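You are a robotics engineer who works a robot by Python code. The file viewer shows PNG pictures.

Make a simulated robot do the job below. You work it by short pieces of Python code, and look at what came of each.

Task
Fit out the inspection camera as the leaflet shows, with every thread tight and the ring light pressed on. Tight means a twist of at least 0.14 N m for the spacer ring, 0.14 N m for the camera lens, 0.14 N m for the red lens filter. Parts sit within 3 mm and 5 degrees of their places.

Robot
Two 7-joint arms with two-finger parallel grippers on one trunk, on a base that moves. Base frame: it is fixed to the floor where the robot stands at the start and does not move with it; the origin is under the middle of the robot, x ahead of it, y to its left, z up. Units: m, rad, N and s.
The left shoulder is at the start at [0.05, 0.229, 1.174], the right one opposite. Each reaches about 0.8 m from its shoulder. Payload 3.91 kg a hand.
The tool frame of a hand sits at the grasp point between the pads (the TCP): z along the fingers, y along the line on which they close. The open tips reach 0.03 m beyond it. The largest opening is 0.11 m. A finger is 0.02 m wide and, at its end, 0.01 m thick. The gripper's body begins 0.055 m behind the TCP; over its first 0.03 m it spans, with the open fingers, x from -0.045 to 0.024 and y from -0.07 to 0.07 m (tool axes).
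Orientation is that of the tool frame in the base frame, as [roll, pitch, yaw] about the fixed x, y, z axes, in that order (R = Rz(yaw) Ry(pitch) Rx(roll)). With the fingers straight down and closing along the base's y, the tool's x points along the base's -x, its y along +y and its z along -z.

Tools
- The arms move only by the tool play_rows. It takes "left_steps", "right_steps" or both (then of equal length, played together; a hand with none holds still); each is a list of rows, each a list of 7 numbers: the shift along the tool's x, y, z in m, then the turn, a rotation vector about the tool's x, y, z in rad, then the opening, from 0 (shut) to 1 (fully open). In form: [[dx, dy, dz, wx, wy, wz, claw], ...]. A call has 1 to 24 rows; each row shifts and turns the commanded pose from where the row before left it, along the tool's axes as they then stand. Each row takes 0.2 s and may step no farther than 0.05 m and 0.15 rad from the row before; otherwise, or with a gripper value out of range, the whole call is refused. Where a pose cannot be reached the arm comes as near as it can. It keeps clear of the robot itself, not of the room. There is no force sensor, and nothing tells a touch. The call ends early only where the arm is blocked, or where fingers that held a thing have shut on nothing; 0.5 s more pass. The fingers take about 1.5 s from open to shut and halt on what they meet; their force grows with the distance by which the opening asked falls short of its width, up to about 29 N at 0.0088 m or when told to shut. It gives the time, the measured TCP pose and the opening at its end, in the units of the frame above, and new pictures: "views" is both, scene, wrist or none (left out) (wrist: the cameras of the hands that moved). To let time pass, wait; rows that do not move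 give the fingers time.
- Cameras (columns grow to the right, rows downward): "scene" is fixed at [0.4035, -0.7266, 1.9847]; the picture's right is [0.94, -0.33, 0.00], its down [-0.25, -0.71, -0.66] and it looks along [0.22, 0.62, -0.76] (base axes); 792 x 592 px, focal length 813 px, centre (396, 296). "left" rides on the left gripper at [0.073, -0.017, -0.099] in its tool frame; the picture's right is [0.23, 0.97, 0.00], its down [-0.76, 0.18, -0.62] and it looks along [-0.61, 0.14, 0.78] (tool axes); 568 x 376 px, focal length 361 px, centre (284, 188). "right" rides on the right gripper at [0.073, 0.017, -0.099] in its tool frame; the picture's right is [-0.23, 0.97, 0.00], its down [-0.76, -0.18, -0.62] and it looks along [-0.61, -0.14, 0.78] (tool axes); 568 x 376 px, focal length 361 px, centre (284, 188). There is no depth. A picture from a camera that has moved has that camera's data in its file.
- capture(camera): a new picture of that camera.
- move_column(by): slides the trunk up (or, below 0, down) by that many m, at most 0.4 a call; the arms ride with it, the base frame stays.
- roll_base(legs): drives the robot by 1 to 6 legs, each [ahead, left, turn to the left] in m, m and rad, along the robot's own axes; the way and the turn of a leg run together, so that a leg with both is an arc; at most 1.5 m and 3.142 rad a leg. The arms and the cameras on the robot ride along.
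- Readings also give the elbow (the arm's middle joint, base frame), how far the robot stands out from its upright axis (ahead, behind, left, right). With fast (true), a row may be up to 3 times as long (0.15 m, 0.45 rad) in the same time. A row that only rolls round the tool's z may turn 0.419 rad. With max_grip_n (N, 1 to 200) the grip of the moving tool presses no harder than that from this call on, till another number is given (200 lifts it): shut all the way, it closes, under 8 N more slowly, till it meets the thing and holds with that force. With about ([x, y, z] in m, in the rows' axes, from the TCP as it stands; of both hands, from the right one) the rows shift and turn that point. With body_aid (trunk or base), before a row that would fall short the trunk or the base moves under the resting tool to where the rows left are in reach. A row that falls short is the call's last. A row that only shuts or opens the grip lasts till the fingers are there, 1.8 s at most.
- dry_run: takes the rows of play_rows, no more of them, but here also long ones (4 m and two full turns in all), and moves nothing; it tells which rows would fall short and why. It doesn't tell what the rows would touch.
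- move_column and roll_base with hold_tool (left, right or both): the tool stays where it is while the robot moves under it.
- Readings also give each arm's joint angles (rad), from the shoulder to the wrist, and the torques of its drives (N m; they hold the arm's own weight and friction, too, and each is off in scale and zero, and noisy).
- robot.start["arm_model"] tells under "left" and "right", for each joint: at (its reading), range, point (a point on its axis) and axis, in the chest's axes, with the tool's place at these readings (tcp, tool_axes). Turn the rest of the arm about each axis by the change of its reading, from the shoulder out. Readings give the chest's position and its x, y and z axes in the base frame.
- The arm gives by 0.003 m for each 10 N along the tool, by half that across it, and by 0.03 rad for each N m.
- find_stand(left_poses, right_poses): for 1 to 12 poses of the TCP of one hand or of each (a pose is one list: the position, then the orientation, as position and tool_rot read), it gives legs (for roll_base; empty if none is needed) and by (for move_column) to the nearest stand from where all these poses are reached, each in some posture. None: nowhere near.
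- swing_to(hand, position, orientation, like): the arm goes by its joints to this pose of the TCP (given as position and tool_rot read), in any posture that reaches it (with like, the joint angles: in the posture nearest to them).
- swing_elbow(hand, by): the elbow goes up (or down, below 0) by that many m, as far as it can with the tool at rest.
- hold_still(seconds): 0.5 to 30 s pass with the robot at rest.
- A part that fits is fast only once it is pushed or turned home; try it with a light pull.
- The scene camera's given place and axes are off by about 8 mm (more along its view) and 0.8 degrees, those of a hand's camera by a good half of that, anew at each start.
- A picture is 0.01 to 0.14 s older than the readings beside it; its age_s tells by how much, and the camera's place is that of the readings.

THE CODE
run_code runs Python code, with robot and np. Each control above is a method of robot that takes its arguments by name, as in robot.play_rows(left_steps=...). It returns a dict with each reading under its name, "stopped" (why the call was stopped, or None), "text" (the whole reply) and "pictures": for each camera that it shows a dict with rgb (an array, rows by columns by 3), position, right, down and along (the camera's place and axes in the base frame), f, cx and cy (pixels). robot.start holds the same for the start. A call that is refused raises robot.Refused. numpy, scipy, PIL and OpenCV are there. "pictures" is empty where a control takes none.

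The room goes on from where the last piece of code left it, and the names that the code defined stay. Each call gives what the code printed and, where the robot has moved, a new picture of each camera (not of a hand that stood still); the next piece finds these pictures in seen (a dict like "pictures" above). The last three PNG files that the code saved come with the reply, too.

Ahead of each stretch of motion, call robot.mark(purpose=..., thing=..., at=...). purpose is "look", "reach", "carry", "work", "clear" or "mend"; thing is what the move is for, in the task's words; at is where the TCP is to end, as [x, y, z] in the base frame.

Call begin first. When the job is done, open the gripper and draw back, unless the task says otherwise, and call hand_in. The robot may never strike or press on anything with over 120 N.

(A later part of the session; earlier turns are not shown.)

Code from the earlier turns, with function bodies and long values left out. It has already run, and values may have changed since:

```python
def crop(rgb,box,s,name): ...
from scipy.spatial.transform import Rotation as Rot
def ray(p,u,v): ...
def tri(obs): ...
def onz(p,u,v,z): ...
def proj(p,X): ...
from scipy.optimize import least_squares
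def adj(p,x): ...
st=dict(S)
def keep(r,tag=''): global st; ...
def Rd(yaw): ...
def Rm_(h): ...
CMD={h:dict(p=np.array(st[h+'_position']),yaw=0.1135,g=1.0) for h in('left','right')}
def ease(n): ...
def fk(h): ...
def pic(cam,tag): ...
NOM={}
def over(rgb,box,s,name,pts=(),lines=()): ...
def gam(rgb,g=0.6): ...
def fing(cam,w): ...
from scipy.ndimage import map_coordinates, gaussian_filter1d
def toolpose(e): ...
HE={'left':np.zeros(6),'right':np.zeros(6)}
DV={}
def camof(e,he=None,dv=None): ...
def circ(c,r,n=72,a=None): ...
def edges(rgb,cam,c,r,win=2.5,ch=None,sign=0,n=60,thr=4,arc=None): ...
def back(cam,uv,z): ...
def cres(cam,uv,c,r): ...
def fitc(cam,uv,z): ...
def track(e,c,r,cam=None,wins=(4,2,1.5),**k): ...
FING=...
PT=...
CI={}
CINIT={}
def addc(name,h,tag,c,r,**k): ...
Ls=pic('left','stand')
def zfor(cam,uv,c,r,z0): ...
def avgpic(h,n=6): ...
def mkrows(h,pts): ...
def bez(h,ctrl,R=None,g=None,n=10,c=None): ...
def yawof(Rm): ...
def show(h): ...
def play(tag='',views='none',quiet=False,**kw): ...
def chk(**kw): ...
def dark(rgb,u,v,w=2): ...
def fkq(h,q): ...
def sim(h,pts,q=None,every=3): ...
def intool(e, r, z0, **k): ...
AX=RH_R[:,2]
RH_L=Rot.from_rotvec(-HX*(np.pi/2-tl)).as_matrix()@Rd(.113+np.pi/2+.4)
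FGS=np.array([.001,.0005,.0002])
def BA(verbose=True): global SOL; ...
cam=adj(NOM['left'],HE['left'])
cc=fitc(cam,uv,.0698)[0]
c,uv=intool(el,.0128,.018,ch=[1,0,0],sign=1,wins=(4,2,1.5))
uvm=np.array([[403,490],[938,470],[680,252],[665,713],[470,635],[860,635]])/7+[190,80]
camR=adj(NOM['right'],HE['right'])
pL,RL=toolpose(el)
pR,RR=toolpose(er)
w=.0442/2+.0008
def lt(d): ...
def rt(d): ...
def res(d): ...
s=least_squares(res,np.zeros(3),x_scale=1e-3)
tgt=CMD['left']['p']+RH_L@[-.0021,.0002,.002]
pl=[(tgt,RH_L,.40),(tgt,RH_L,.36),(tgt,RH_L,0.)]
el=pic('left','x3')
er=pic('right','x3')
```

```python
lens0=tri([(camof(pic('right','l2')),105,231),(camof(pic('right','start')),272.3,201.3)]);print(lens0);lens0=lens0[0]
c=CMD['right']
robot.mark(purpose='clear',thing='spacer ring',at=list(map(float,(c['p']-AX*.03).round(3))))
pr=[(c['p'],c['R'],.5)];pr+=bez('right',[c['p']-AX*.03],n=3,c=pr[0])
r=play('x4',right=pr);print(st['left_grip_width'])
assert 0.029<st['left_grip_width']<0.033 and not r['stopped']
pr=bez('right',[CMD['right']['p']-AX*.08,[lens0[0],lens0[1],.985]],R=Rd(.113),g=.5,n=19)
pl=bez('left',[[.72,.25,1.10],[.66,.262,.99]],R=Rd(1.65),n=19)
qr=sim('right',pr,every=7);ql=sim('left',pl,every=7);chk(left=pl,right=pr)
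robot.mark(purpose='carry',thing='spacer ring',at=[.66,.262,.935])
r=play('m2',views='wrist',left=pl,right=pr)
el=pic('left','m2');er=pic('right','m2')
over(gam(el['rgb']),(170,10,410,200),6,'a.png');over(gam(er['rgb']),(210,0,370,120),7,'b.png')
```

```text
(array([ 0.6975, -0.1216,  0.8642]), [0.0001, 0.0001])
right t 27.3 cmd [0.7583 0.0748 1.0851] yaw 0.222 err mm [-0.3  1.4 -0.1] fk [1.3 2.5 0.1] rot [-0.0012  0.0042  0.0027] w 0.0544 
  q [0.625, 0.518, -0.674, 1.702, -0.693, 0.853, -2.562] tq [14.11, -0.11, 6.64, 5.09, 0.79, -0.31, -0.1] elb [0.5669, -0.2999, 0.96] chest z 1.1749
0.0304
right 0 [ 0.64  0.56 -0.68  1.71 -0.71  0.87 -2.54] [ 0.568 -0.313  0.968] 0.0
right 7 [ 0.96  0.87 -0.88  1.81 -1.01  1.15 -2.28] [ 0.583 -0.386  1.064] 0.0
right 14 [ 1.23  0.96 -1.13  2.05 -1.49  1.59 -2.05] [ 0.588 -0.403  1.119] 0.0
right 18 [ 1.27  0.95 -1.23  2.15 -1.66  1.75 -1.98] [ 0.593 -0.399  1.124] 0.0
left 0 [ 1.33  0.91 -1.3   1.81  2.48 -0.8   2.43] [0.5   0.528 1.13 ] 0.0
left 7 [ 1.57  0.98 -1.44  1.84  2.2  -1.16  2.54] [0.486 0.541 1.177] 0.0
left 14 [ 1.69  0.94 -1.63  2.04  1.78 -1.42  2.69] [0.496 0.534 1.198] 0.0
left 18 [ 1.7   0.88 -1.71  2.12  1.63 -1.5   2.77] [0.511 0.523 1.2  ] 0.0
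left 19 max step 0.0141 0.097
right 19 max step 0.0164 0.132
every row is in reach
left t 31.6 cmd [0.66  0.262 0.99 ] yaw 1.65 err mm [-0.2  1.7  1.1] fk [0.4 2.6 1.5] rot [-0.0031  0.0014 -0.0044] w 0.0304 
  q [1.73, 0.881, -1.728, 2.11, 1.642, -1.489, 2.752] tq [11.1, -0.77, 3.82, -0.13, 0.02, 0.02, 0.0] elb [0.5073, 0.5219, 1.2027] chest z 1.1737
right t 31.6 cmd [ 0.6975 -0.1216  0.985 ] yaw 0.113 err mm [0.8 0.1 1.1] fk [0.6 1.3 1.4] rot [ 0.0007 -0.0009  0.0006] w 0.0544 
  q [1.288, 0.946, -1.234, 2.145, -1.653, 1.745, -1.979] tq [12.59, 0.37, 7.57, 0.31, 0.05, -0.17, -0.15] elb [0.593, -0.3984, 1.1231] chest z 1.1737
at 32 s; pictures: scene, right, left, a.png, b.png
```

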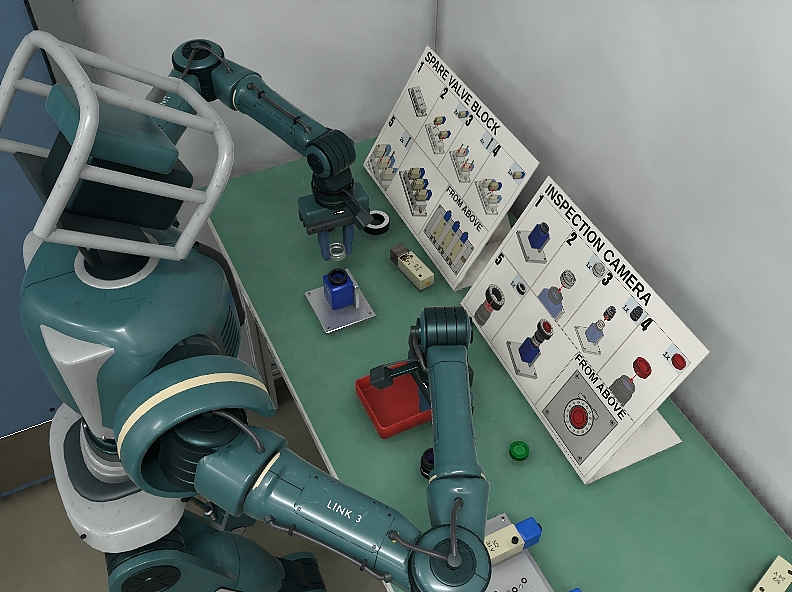

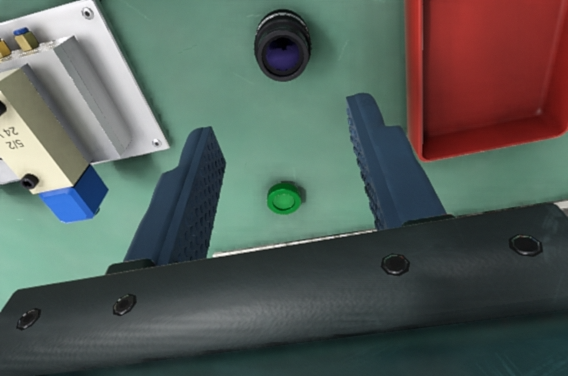

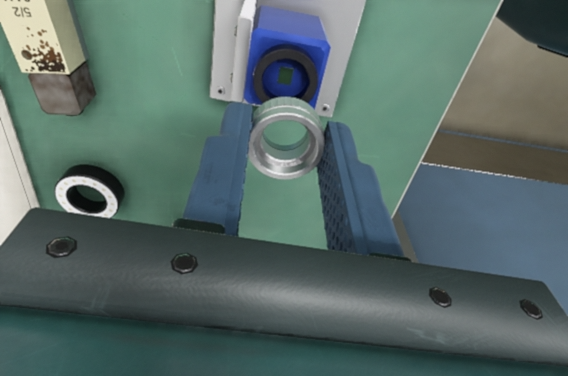

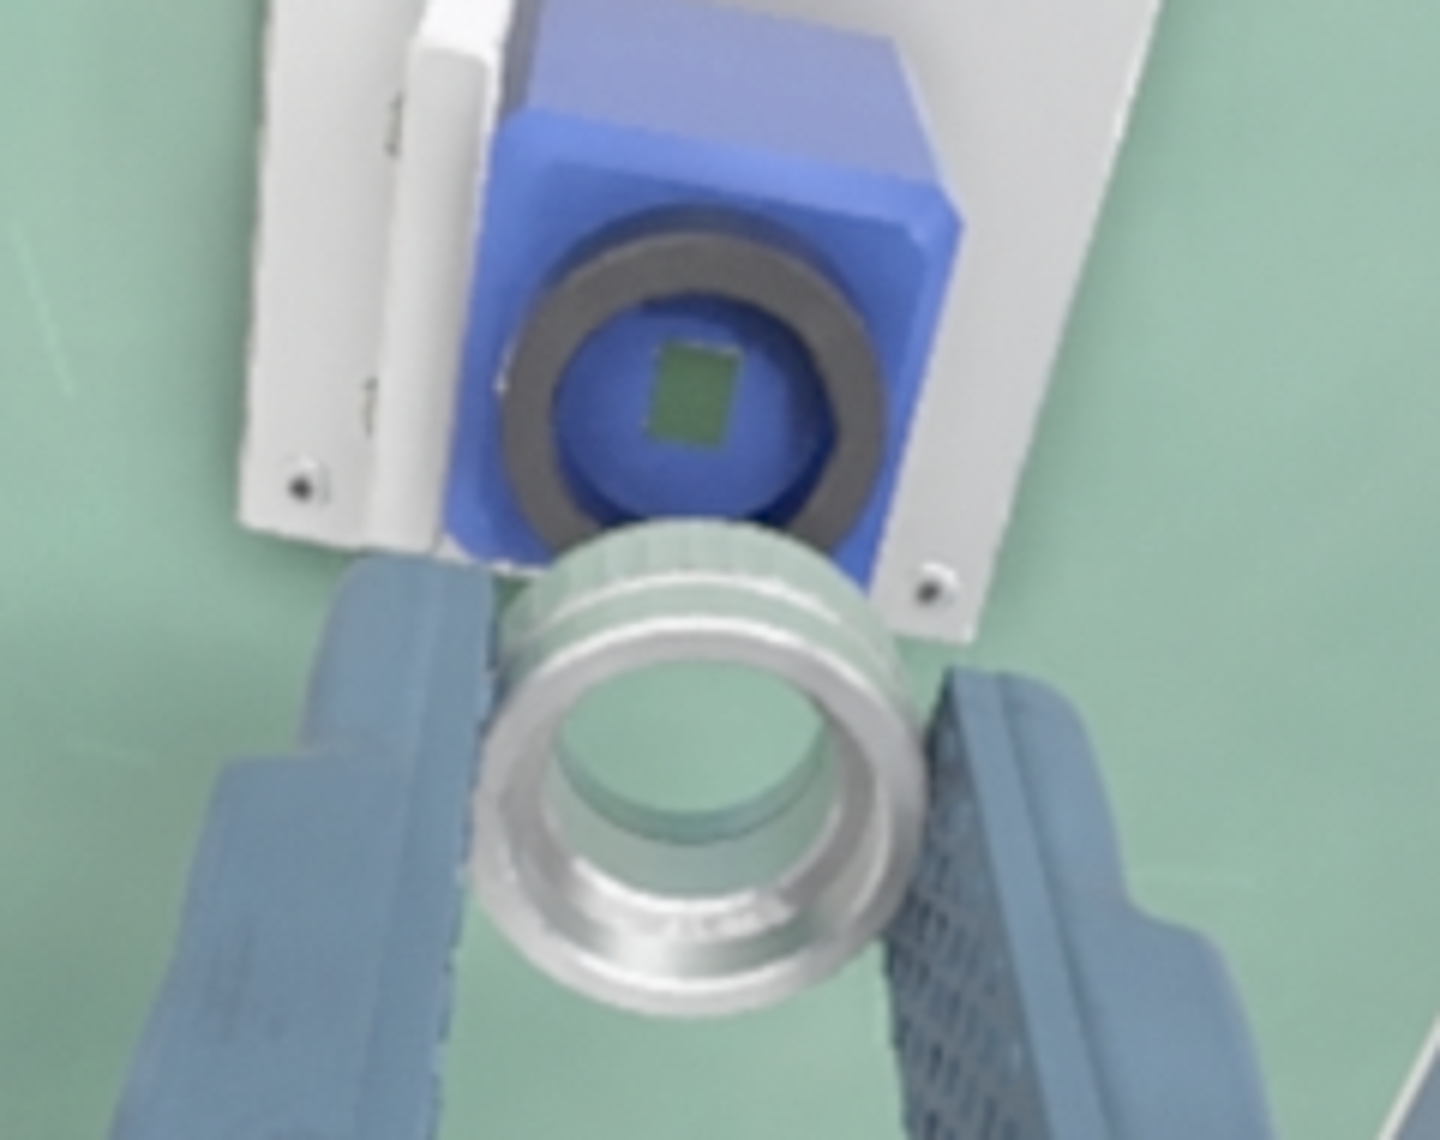

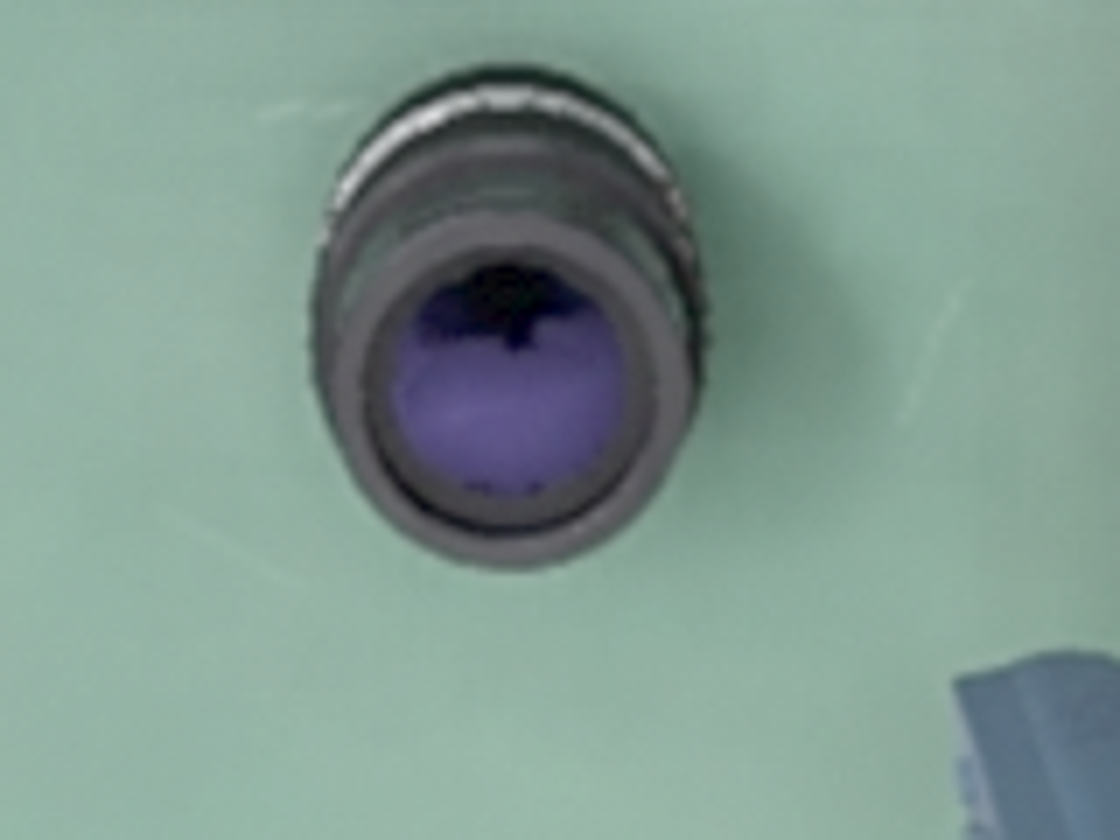

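```python
el['rgb']=avgpic('left');er['rgb']=avgpic('right')
m0=tri([(camof(Ls),200+354/5,432/5),(camof(el),170+695/6,10+423/6)]);print(m0);m0=m0[0]
u1=addc('mi','left','stand',onz(camof(Ls),200+354/5,432/5,m0[2]),.0135,ch=[1,0,0],sign=1,wins=(1.5,1.2),thr=3)
u2=addc('mi','left','m2',onz(camof(el),170+695/6,10+423/6,m0[2]),.0135,ch=[1,0,-.3],sign=1,wins=(2,1.2),thr=3,arc=[(140,425)])
u3=addc('mo','left','m2',CINIT['mi'][:3],.0185,ch=[-.5,0,1],sign=1,wins=(2,1.2),thr=3,arc=[(155,410)])
u4=addc('mo','left','stand',CINIT['mi'][:3],.0185,ch=[-.5,0,1],sign=1,wins=(1.5,1.2),thr=3,arc=[(-90,100)]);CI.pop('mo')
PT['nl'].append(('left','m2',*dark(el['rgb'],170+930/6,10+591/6)))
PT['fl']=[('left','m2',*dark(el['rgb'],170+302/6,10+488/6)),('left','stand',*dark(Ls['rgb'],200+502/5,499/5))]
addc('rl','left','m2',CINIT['rl'][:3],.028,ch=[1,0,0],sign=-1,thr=20,arc=[(110,370)])
PT['vf'].append(('right','m2',*dark(er['rgb'],156.5,142.5,1)))
PT['vn']=[('right','m2',*dark(er['rgb'],88,13.5,1)),('right','start',140+221/6,140+261/6)]
for t,(u,v) in (('m2',(210+511/7,391/7)),('h3',(50+397/8,160+712/8)),('l2',(105,231))):
    addc('lens','right',t,onz(camof(pic('right',t)),u,v,.865),.0125,ch=[1,0,0],sign=1,wins=(2,1.2),thr=3)
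BA()
cam=adj(NOM['left'],HE['left'])
c,uv=intool(el,.0159,.0175,ch=[1,-.5,0],sign=-1,wins=(2,1.5,1.2));print('spacer in hand',c,fitc(cam,uv,.0175))
over(gam(el['rgb']),(170,10,410,200),6,'a.png',pts=np.r_[u2,u3,uv],lines=[proj(cam,circ([0,0,.032],.016)),proj(cam,circ([0,0,.0375],.0099))])
over(gam(Ls['rgb']),(240,55,300,115),12,'b.png',pts=np.r_[u1,u4])
print(fitc(camof(el),u3,CINIT['mi'][2]));print('tool',el['tp'][0]+DV['left','m2'][:3],Rot.from_matrix(el['tp'][1]@CMD['left']['R'].T).as_rotvec()+DV['left','m2'][3:])
```

```text
(array([0.6594, 0.2615, 0.9057]), [0.0005, 0.0005])
mi left stand 60 [0.66   0.2609 0.9057] 0.0131 rms 0.24
mi left m2 47 [0.6595 0.2629 0.9057] 0.01297 rms 0.34
mo left m2 31 [0.6601 0.261  0.9057] 0.0183 rms 0.58
mo left stand 31 [0.6601 0.2606 0.9057] 0.01775 rms 0.18
rl left m2 40 [0.7973 0.4564 0.8345] 0.02785 rms 0.12
lens right m2 60 [ 0.6978 -0.1212  0.865 ] 0.01301 rms 0.24
lens right h3 60 [ 0.6972 -0.1221  0.865 ] 0.01299 rms 0.3
lens right l2 60 [ 0.6974 -0.1222  0.865 ] 0.01302 rms 0.31
cost 60.7 fg [-0.3   0.86  0.05] [0.05 0.1  0.2 ]
left [  4.1  -2.3  -6.9 -10.5  -5.5   9. ] +- [0.4 0.3 0.4 1.4 1.9 1.2]
right [ 2.   0.7 -4.6 -3.1 -5.5  0.2] +- [0.3 0.3 0.4 1.4 1.8 1.1]
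nr [0.6229 0.2101 0.8308] [0.5 0.5 1.1]
nl [0.6123 0.3035 0.831 ] [0.5 0.5 1.2]
fr [0.7063 0.2198 0.8308] [0.6 0.6 1.2]
vf [ 0.7698 -0.2369  0.8287] [0.7 0.9 1.5]
fl [0.6956 0.3131 0.8312] [0.5 0.7 1.7]
vn [ 0.6667 -0.2494  0.8275] [0.7 1.1 1.9]
sp [ 0.8552 -0.2555  0.8382  0.0159] [0.57 0.33 1.02 0.1 ]
rl [0.7954 0.4524 0.8374 0.0276] [0.6  0.59 1.09 0.12]
sp2 [ 0.7952 -0.0536  0.8336  0.0159] [0.36 0.53 1.18 0.12]
sp2i [ 0.7951 -0.0535  0.8384  0.0098] [0.36 0.52 1.14 0.08]
mi [0.6595 0.2619 0.9066 0.013 ] [0.38 0.41 0.9  0.09]
lens [ 0.6975 -0.1215  0.8655  0.013 ] [0.34 0.39 0.59 0.06]
spacer in hand [-0.00023442 -0.00019076  0.01843638] (array([ 0.00035018, -0.00034175,  0.0175    ]), np.float64(0.015776541374997257))
(array([0.66011255, 0.25997934, 0.90658148]), np.float64(0.018226239510633763))
tool [0.66011398 0.26255911 0.99114322] [-0.00312277  0.00154939 -0.00389919]
at 32 s; pictures: a.png, b.png
```

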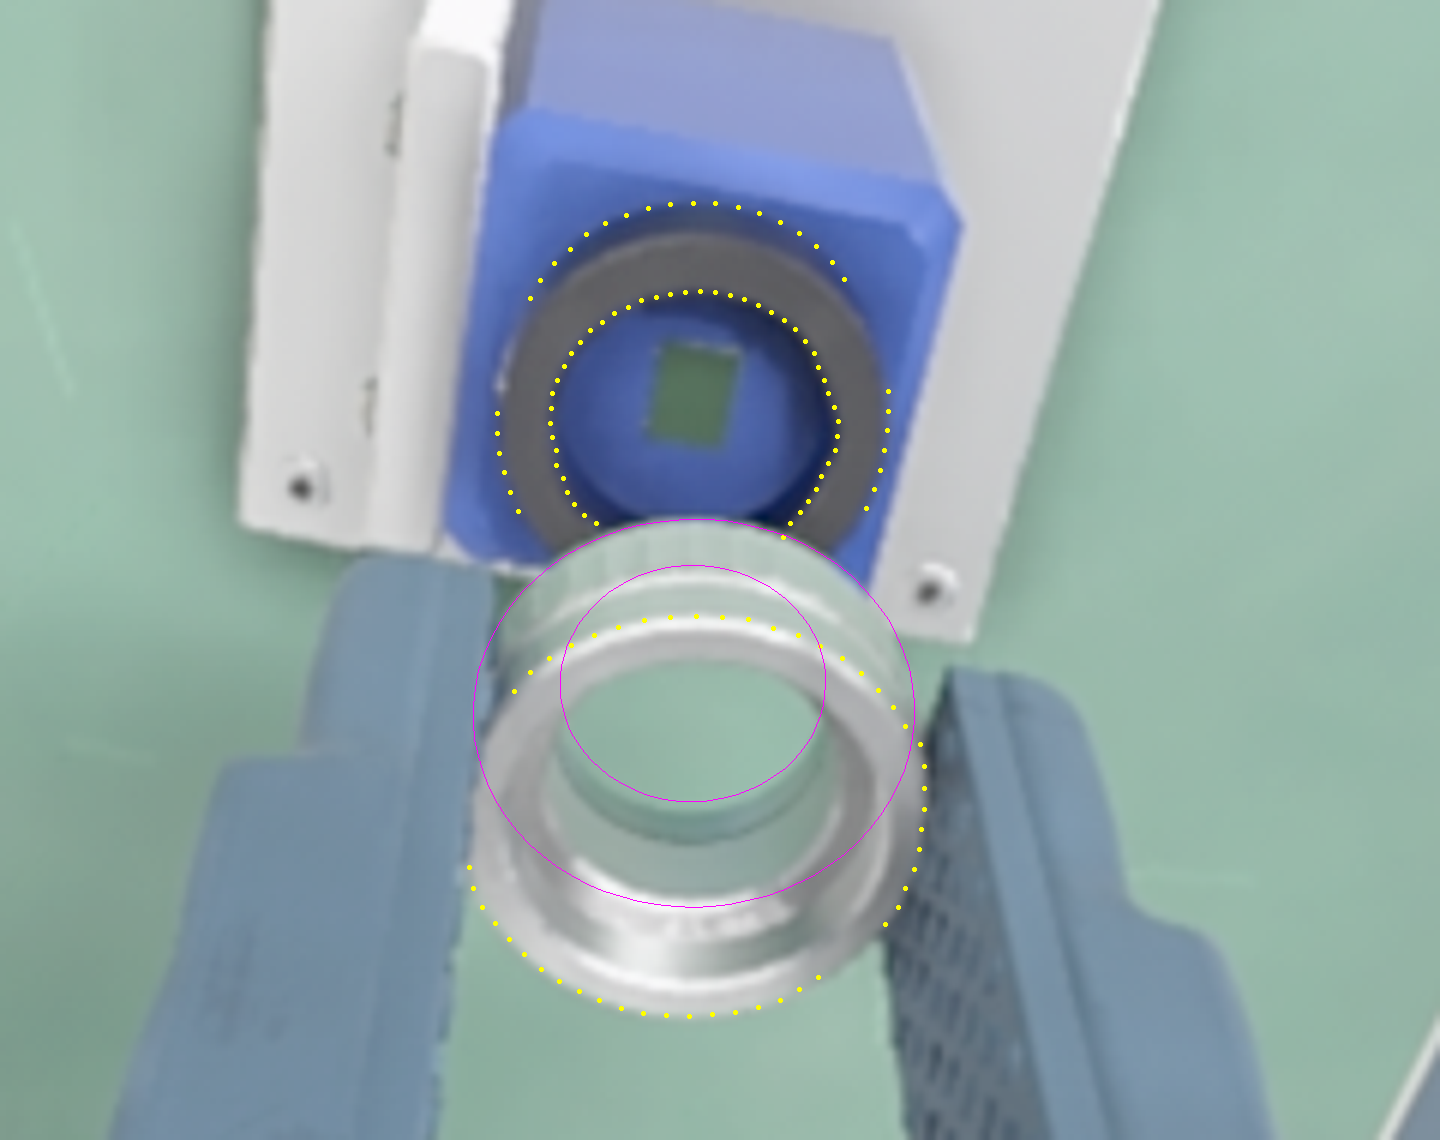

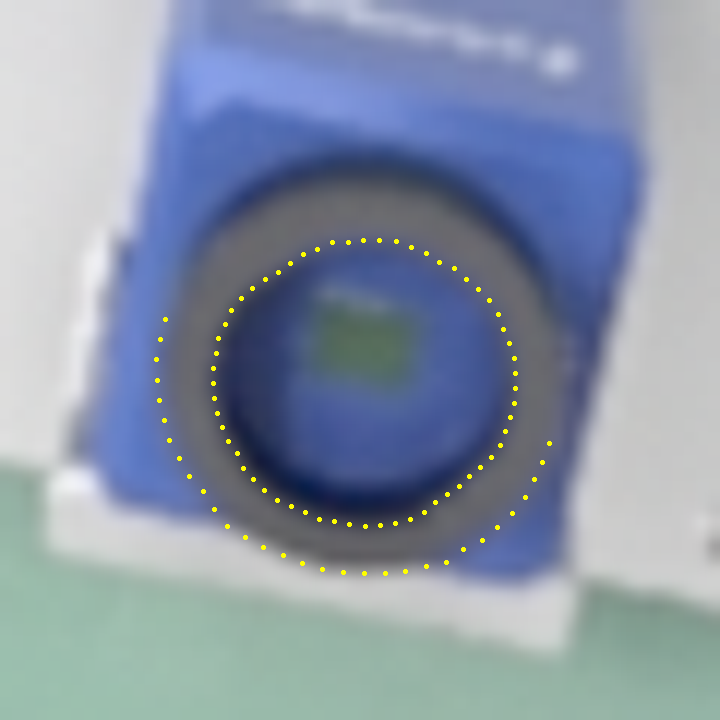

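```python
CMD['left']['p']=CMD['left']['p']+[.0001,.0006,.0011]
r=play('m3',views='wrist',left=bez('left',[[.6593,.2620,.947]],R=Rd(1.76),n=4))
el=pic('left','m3');el['rgb']=avgpic('left');cm=camof(el);M=CINIT['mi'][:3]
print([ (n,proj(cm,SOL['X'][n]).round(1)) for n in('nr','nl','fr','fl')])
over(gam(el['rgb']),(170,10,410,200),6,'a.png',pts=[proj(cm,SOL['X'][n]) for n in('nr','nl','fr','fl')],lines=[proj(cm,circ(M,.0177)),proj(cm,circ(M,.013))])
```

```text
left t 32.8 cmd [0.6593 0.262  0.947 ] yaw 1.76 err mm [0.2 0.2 0.5] fk [0.6 0.9 0.6] rot [-0.0007  0.0035 -0.0024] w 0.0304 
  q [1.639, 0.869, -1.775, 2.103, 1.536, -1.417, 2.875] tq [11.33, -1.28, 3.91, 0.33, 0.08, -0.03, 0.02] elb [0.5145, 0.5182, 1.1834] chest z 1.1737
[('nr', array([379.5,   1.9])), ('nl', array([320.8, 140.3])), ('fr', array([232.1, -49.1])), ('fl', array([203.6, 110.5]))]
at 33 s; pictures: scene, left, a.png
```

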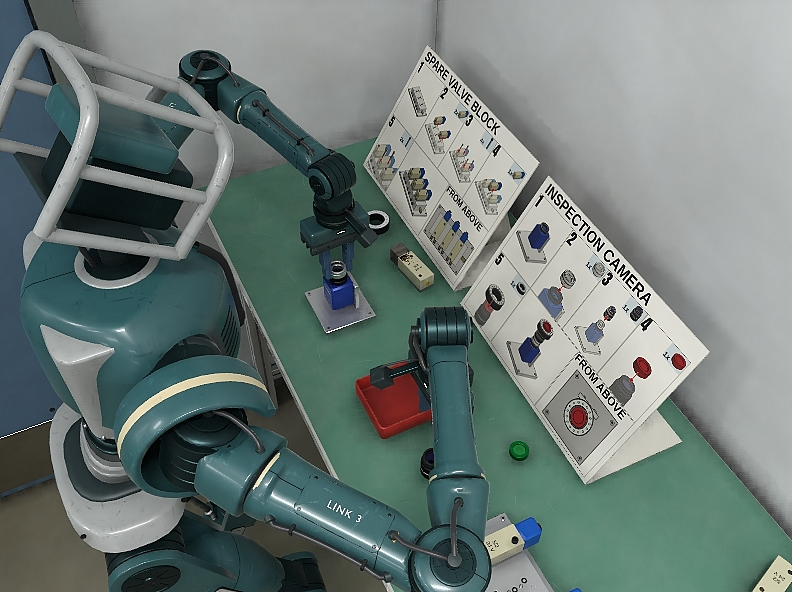

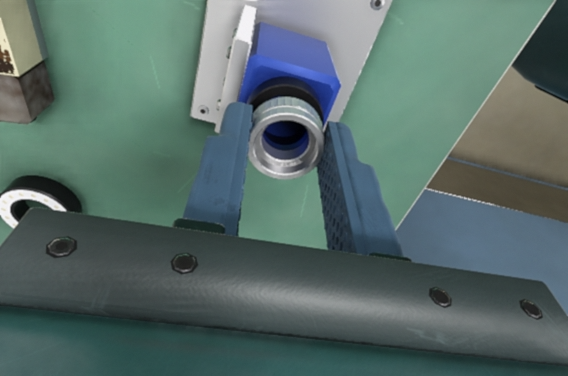

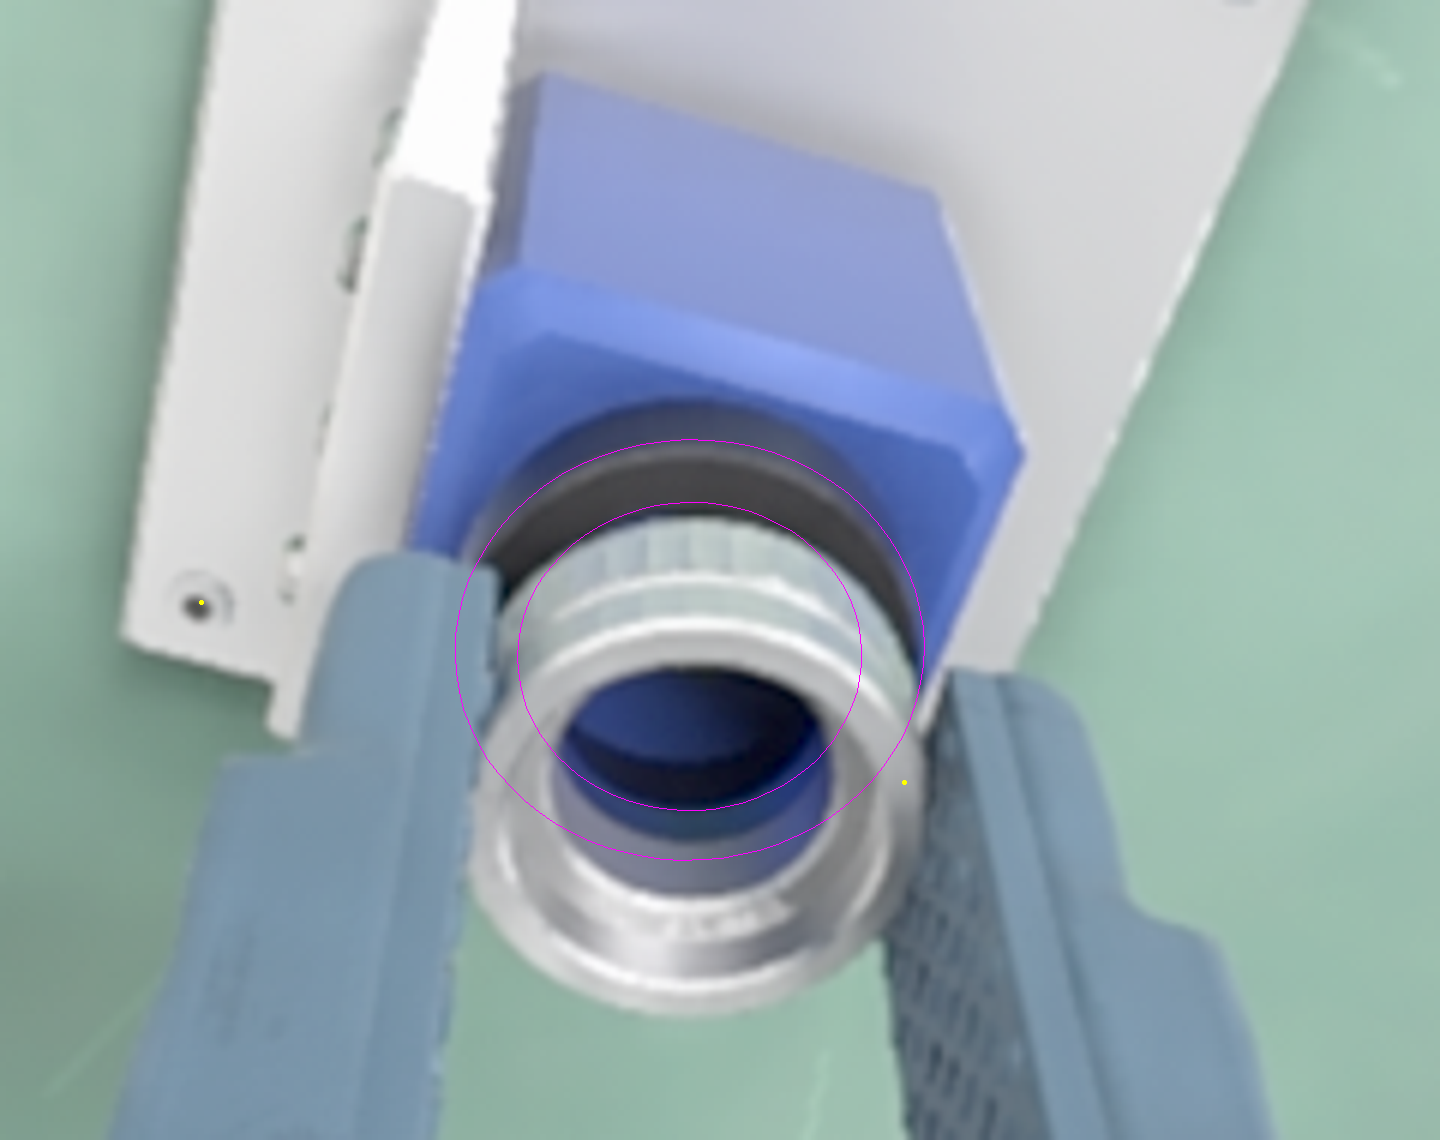

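```python
def wrench(h,ref):
    q=np.array(st[h+'_joint angles']);J=fkq(h,q)[2];d=np.array(st[h+'_joint torques'])-ref
    W=1/np.array([.45,.45,.25,.35,.05,.05,.03]);return np.linalg.lstsq(J.T*W[:,None],d*W,rcond=None)[0].round(2)
refL=np.array([11.2,-1.0,3.87,.1,.05,0,.0])
def mountpix(e):
    g=e['rgb'][:,278:294].astype(float).mean(1);b=g[:,2]-.5*g[:,0];d=gaussian_filter1d(b,1,order=1);k=60+d[60:100].argmin();return round(k+.5+.5*(d[k-1]-d[k+1])/(d[k-1]-2*d[k]+d[k+1]),2)
print(mountpix(el))
r=play('m4',views='wrist',left=bez('left',[[.6592,.2620,.9408]],n=3))
el=pic('left','m4');el['rgb']=avgpic('left');cm=camof(el);print(wrench('left',refL),mountpix(el),el['tp'][0])
over(gam(el['rgb']),(170,10,410,200),6,'a.png',pts=[proj(cm,SOL['X'][n]) for n in('nr','nl','fr','fl')],lines=[proj(cm,circ(M,.0177)),proj(cam,circ([0,-.0002,.018],.0158))])
```

```text
76.48
left t 33.6 cmd [0.6592 0.262  0.9408] yaw 1.76 err mm [ 1.  -0.8  3.3] fk [0.8 1.2 3.6] rot [-0.0013  0.0014 -0.0034] w 0.0304 
  q [1.63, 0.869, -1.777, 2.101, 1.525, -1.412, 2.875] tq [6.94, -1.22, 1.89, 0.38, 0.28, 0.11, -0.05] elb [0.5146, 0.5213, 1.1818] chest z 1.1738
[-0.53 -0.95 -8.48 -0.04  0.07 -0.05] 79.86 [0.65994786 0.26170261 0.94448481]
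at 34 s; pictures: scene, a.png
```

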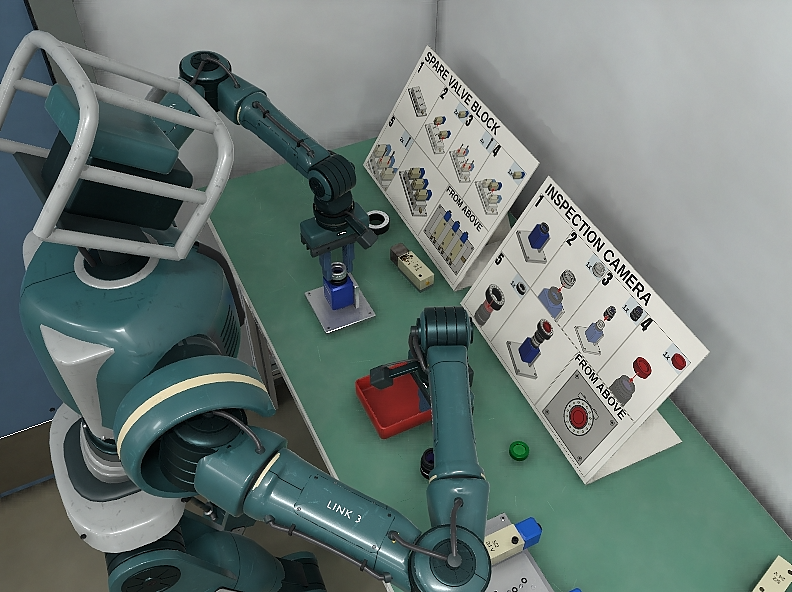

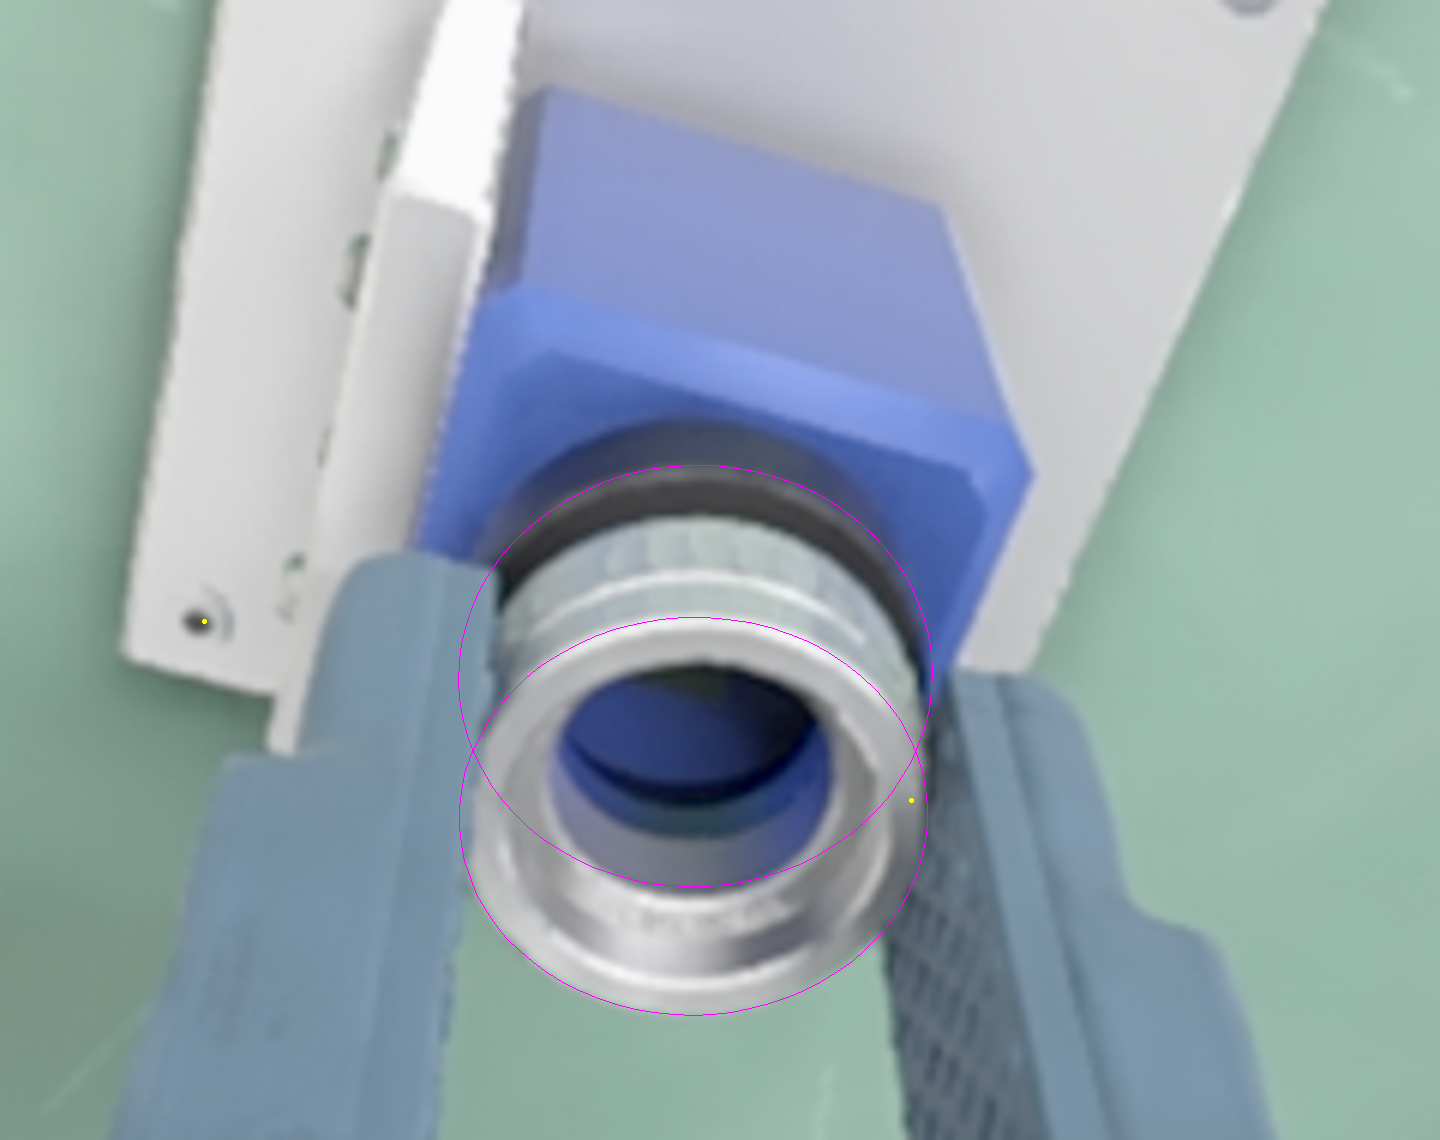

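```python
def turn(h,ang,dz=0,g=None,step=.40,dxy=(0,0),c=None):
    c=CMD[h] if c is None else dict(p=c[0],R=c[1],g=c[2]);n=int(np.ceil(abs(ang)/step-1e-9));g=c['g'] if g is None else g
    return [(c['p']+np.array([*dxy,dz])*k/n,c['R']@Rot.from_rotvec([0,0,ang*k/n]).as_matrix(),g) for k in range(1,n+1)]
def look(h,tag,ref,box=(170,10,410,200),name='a.png'):
    e=pic(h,tag);e['rgb']=avgpic(h,4);camof(e);print('   wrench',wrench(h,ref),'pix',mountpix(e),'tool',e['tp'][0].round(4));over(gam(e['rgb']),box,5,name);return e
robot.mark(purpose='work',thing='spacer ring',at=[.6593,.262,.940])
r=play('t1',views='wrist',left=turn('left',2.4));el=look('left','t1',refL)
```

```text
left t 35.4 cmd [0.6592 0.262  0.9408] yaw -0.64 err mm [0.5 0.9 2.7] fk [-1.  -0.2  2.9] rot [-0.0023 -0.0021  0.0004] w 0.0304 
  q [1.655, 0.867, -1.812, 2.105, 1.527, -1.389, 0.483] tq [7.69, -2.21, 2.41, 0.72, 0.18, 0.72, 0.02] elb [0.5117, 0.5204, 1.188] chest z 1.1747
   wrench [-0.15 -4.16 -8.64  0.08 -0.23  0.02] pix 80.28 tool [0.6589 0.2623 0.9437]
at 35 s; pictures: scene, left, a.png
```

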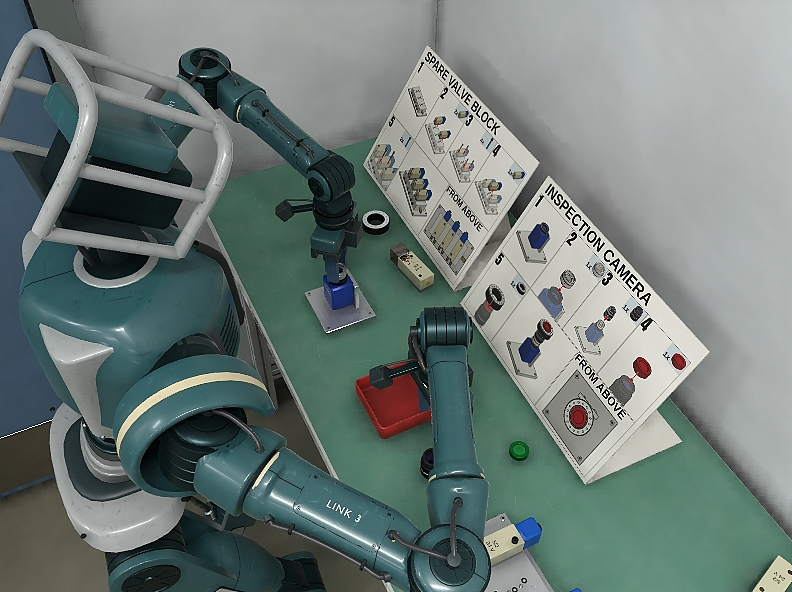

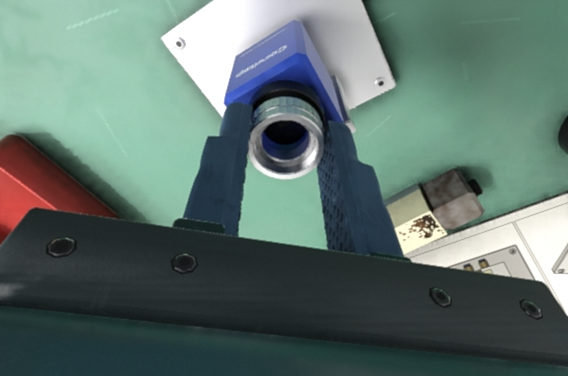

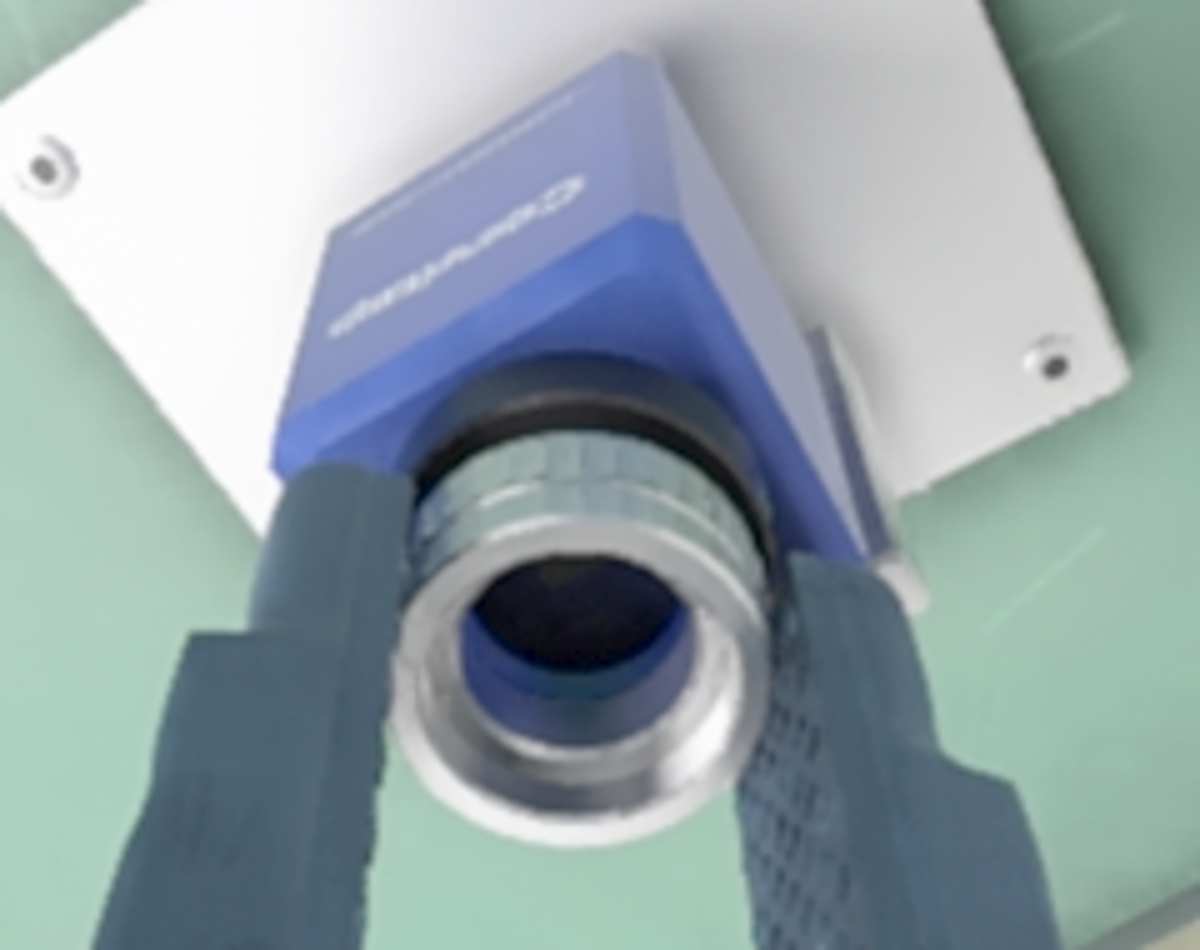

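```python
r=play('t2',views='wrist',left=turn('left',3.35,step=.419));el=look('left','t2',refL)
```

```text
left t 37.3 cmd [0.6592 0.262  0.9408] yaw 2.293 err mm [ 1.6 -0.1  2.1] fk [0.9 0.8 2.2] rot [-0.0004 -0.0011  0.0034] w 0.0303 
  q [1.679, 0.86, -1.838, 2.103, 1.536, -1.377, -2.864] tq [8.51, -1.66, 2.66, 0.26, 0.22, -0.2, -0.1] elb [0.5113, 0.5185, 1.1935] chest z 1.1735
   wrench [ 0.96 -2.08 -4.9   0.49  0.44 -0.1 ] pix 80.73 tool [0.6602 0.2618 0.9431]
at 37 s; pictures: scene, left, a.png
```

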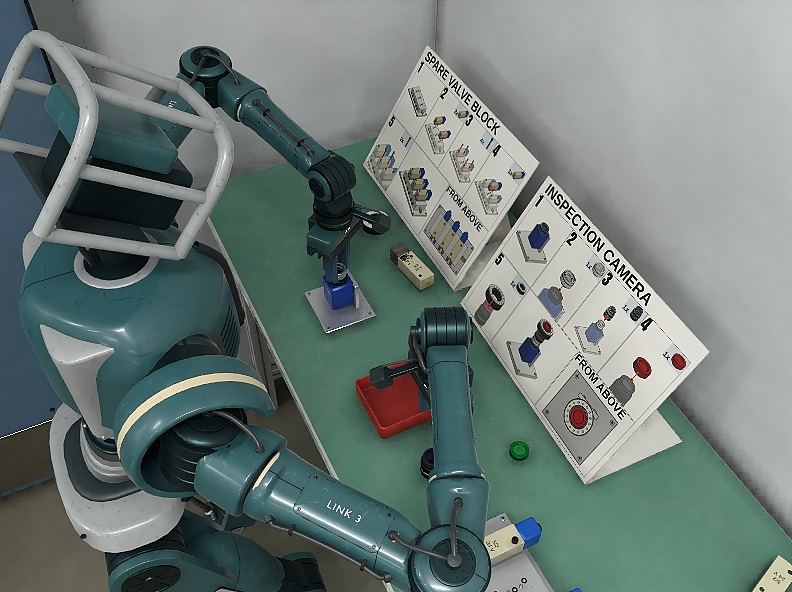

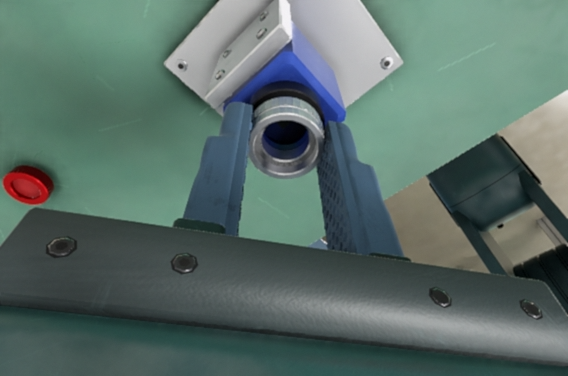

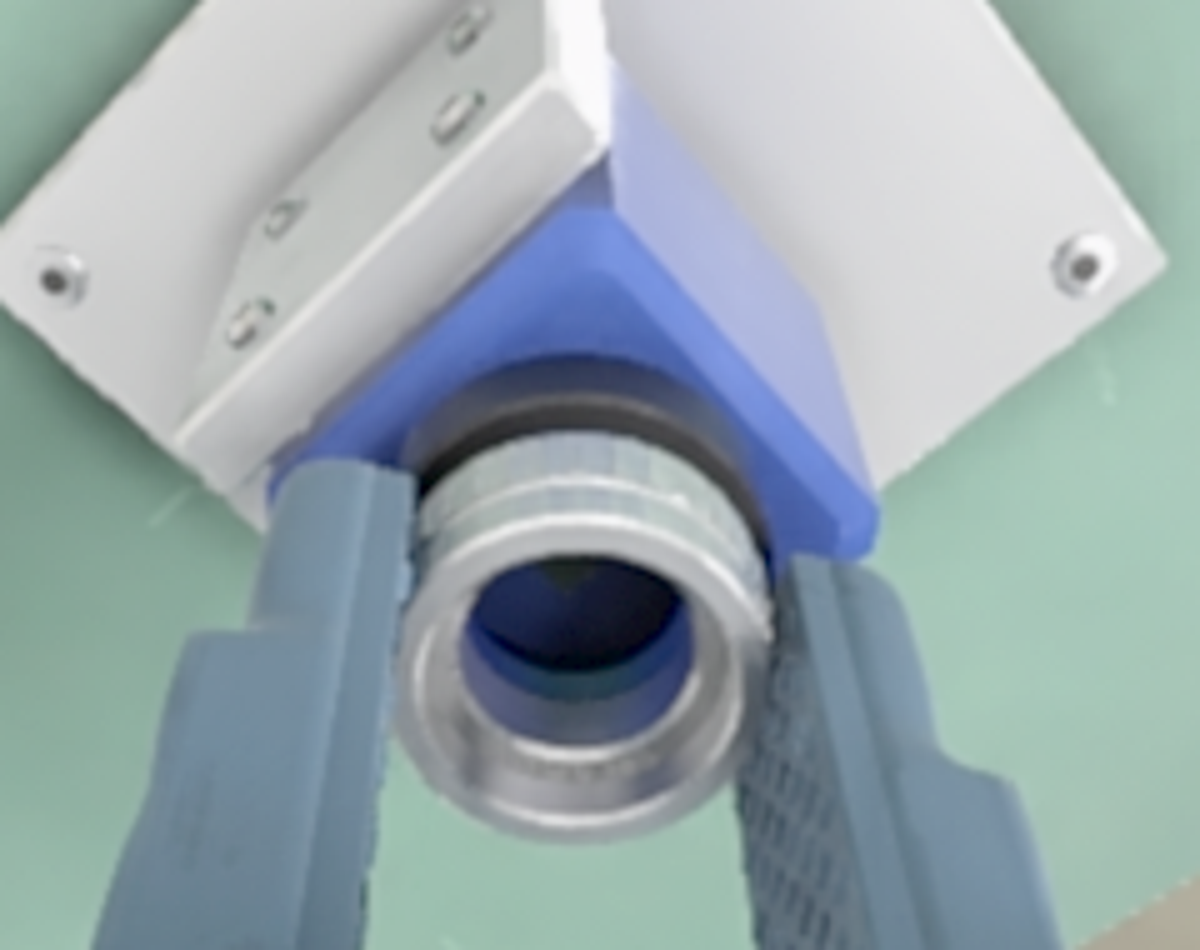

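```python
def regrip(h,ang,z,gopen,xy=None,**kw):
    c=CMD[h];p=np.array([*(c['p'][:2] if xy is None else xy),z])
    pts=[(p,c['R'],c['g']),(p,c['R'],gopen)];pts+=turn(h,-ang,step=.419,c=pts[-1]);pts.append((p,pts[-1][1],0.))
    return play('rg',**{h:pts},**kw)
r=regrip('left',5.75,.9428,.38,xy=(.6595,.2620),max_grip_n=12)
assert not r['stopped']
p=turn('left',5.75,dz=-.0012,step=.419);p=[(a-[0,0,.0008],b,g) for a,b,g in p]
r=play('t3',views='wrist',left=p);el=look('left','t3',refL)
```

```text
left t 42.0 cmd [0.6595 0.262  0.9428] yaw 1.76 err mm [ 0.3 -0.9 -0.7] fk [0.9 0.2 0.7] rot [-0.0017 -0.0019  0.0016] w 0.0309 
  q [1.628, 0.867, -1.785, 2.103, 1.517, -1.405, 2.885] tq [11.21, -0.26, 3.66, 0.64, 0.48, -0.45, -0.09] elb [0.5141, 0.5195, 1.1838] chest z 1.1761
left t 45.3 cmd [0.6595 0.262  0.9408] yaw 2.293 err mm [0.6 0.3 1.4] fk [-0.3  0.3  1. ] rot [-0.004  -0.     -0.0036] w 0.0309 
  q [1.702, 0.859, -1.866, 2.105, 1.546, -1.356, -2.871] tq [9.7, -0.6, 3.27, 0.49, 0.36, -0.33, -0.03] elb [0.517, 0.5182, 1.1949] chest z 1.1727
   wrench [-1.77  1.07 -1.03 -0.05  0.1  -0.03] pix 82.48 tool [0.6598 0.2619 0.942 ]
at 45 s; pictures: scene, a.png
```

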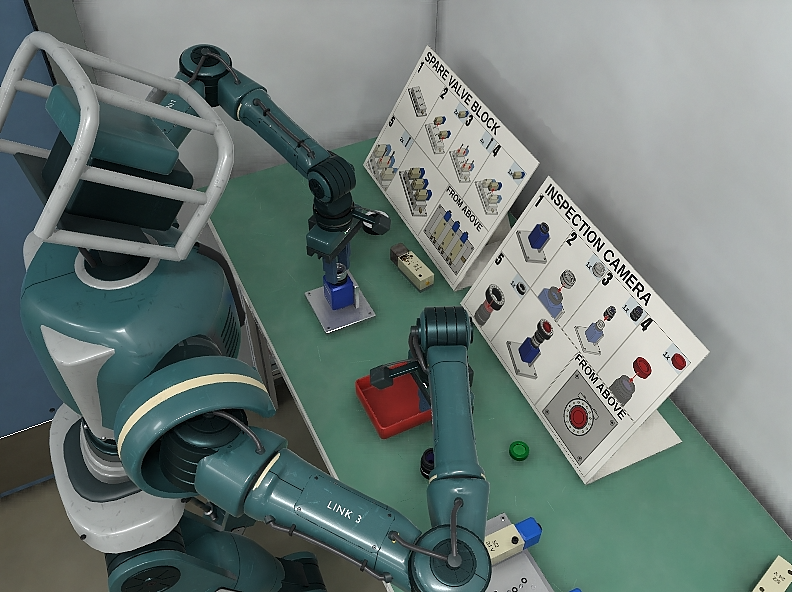

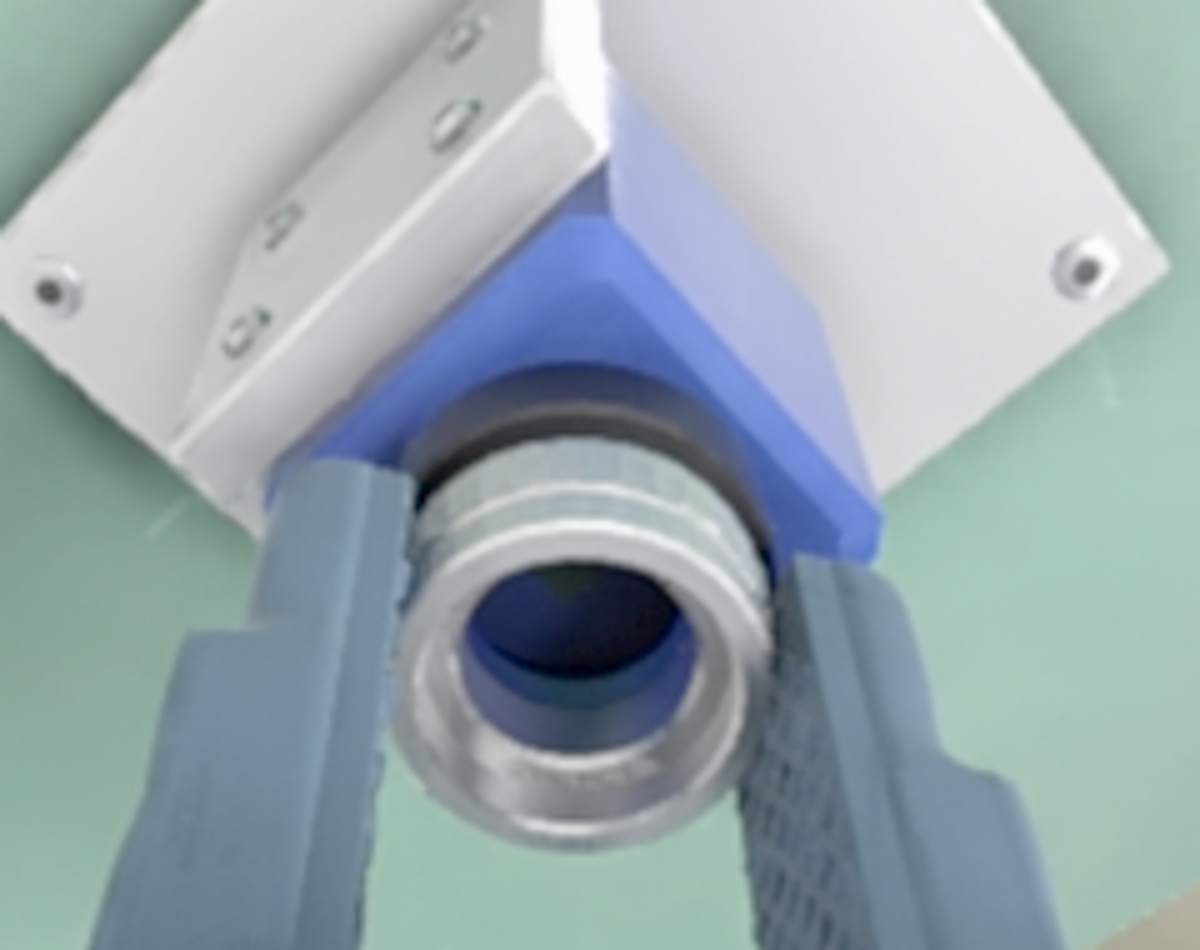

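```python
def rowedge(e,lo,hi,ch,sign,cols=(279,293)):
    g=e['rgb'][:,cols[0]:cols[1]].astype(float).mean(1)@np.array(ch);d=sign*gaussian_filter1d(g,.8,order=1);k=lo+d[lo:hi].argmax();return round(k+.5+.5*(d[k-1]-d[k+1])/(d[k-1]-2*d[k]+d[k+1]),2)
for t in('m4','t1','t2','t3'):
    e=pic('left',t);cm=camof(e);a=mountpix(e);b=rowedge(e,92,101,[0,1,0],1);c_=rowedge(e,172,186,[1,-.7,0],-1)
    print(t,a,b,c_,round(b-a,2),round(c_-a,2),'z base',round(zfor(cm,(286,a),M,.018,.9),4),'z shoulder',round(zfor(cm,(286,b),M,.016,.9),4),'rim',round(zfor(cm,(286,rowedge(e,int(a)+6,int(b)-3,[1,0,0],1)),M,.018,.9),4))
over(gam(el['rgb']),(240,60,335,130),14,'a.png')
```

```text
m4 79.86 96.58 179.02 16.72 99.16 z base 0.8992 z shoulder 0.9117 rim 0.9073
t1 80.28 96.67 179.28 16.39 99.0 z base 0.8984 z shoulder 0.9105 rim 0.9063
t2 80.73 96.73 175.56 16.0 94.83 z base 0.8983 z shoulder 0.91 rim 0.9064
t3 82.48 97.94 177.35 15.46 94.87 z base 0.8999 z shoulder 0.9108 rim 0.9079
at 45 s; pictures: a.png
```

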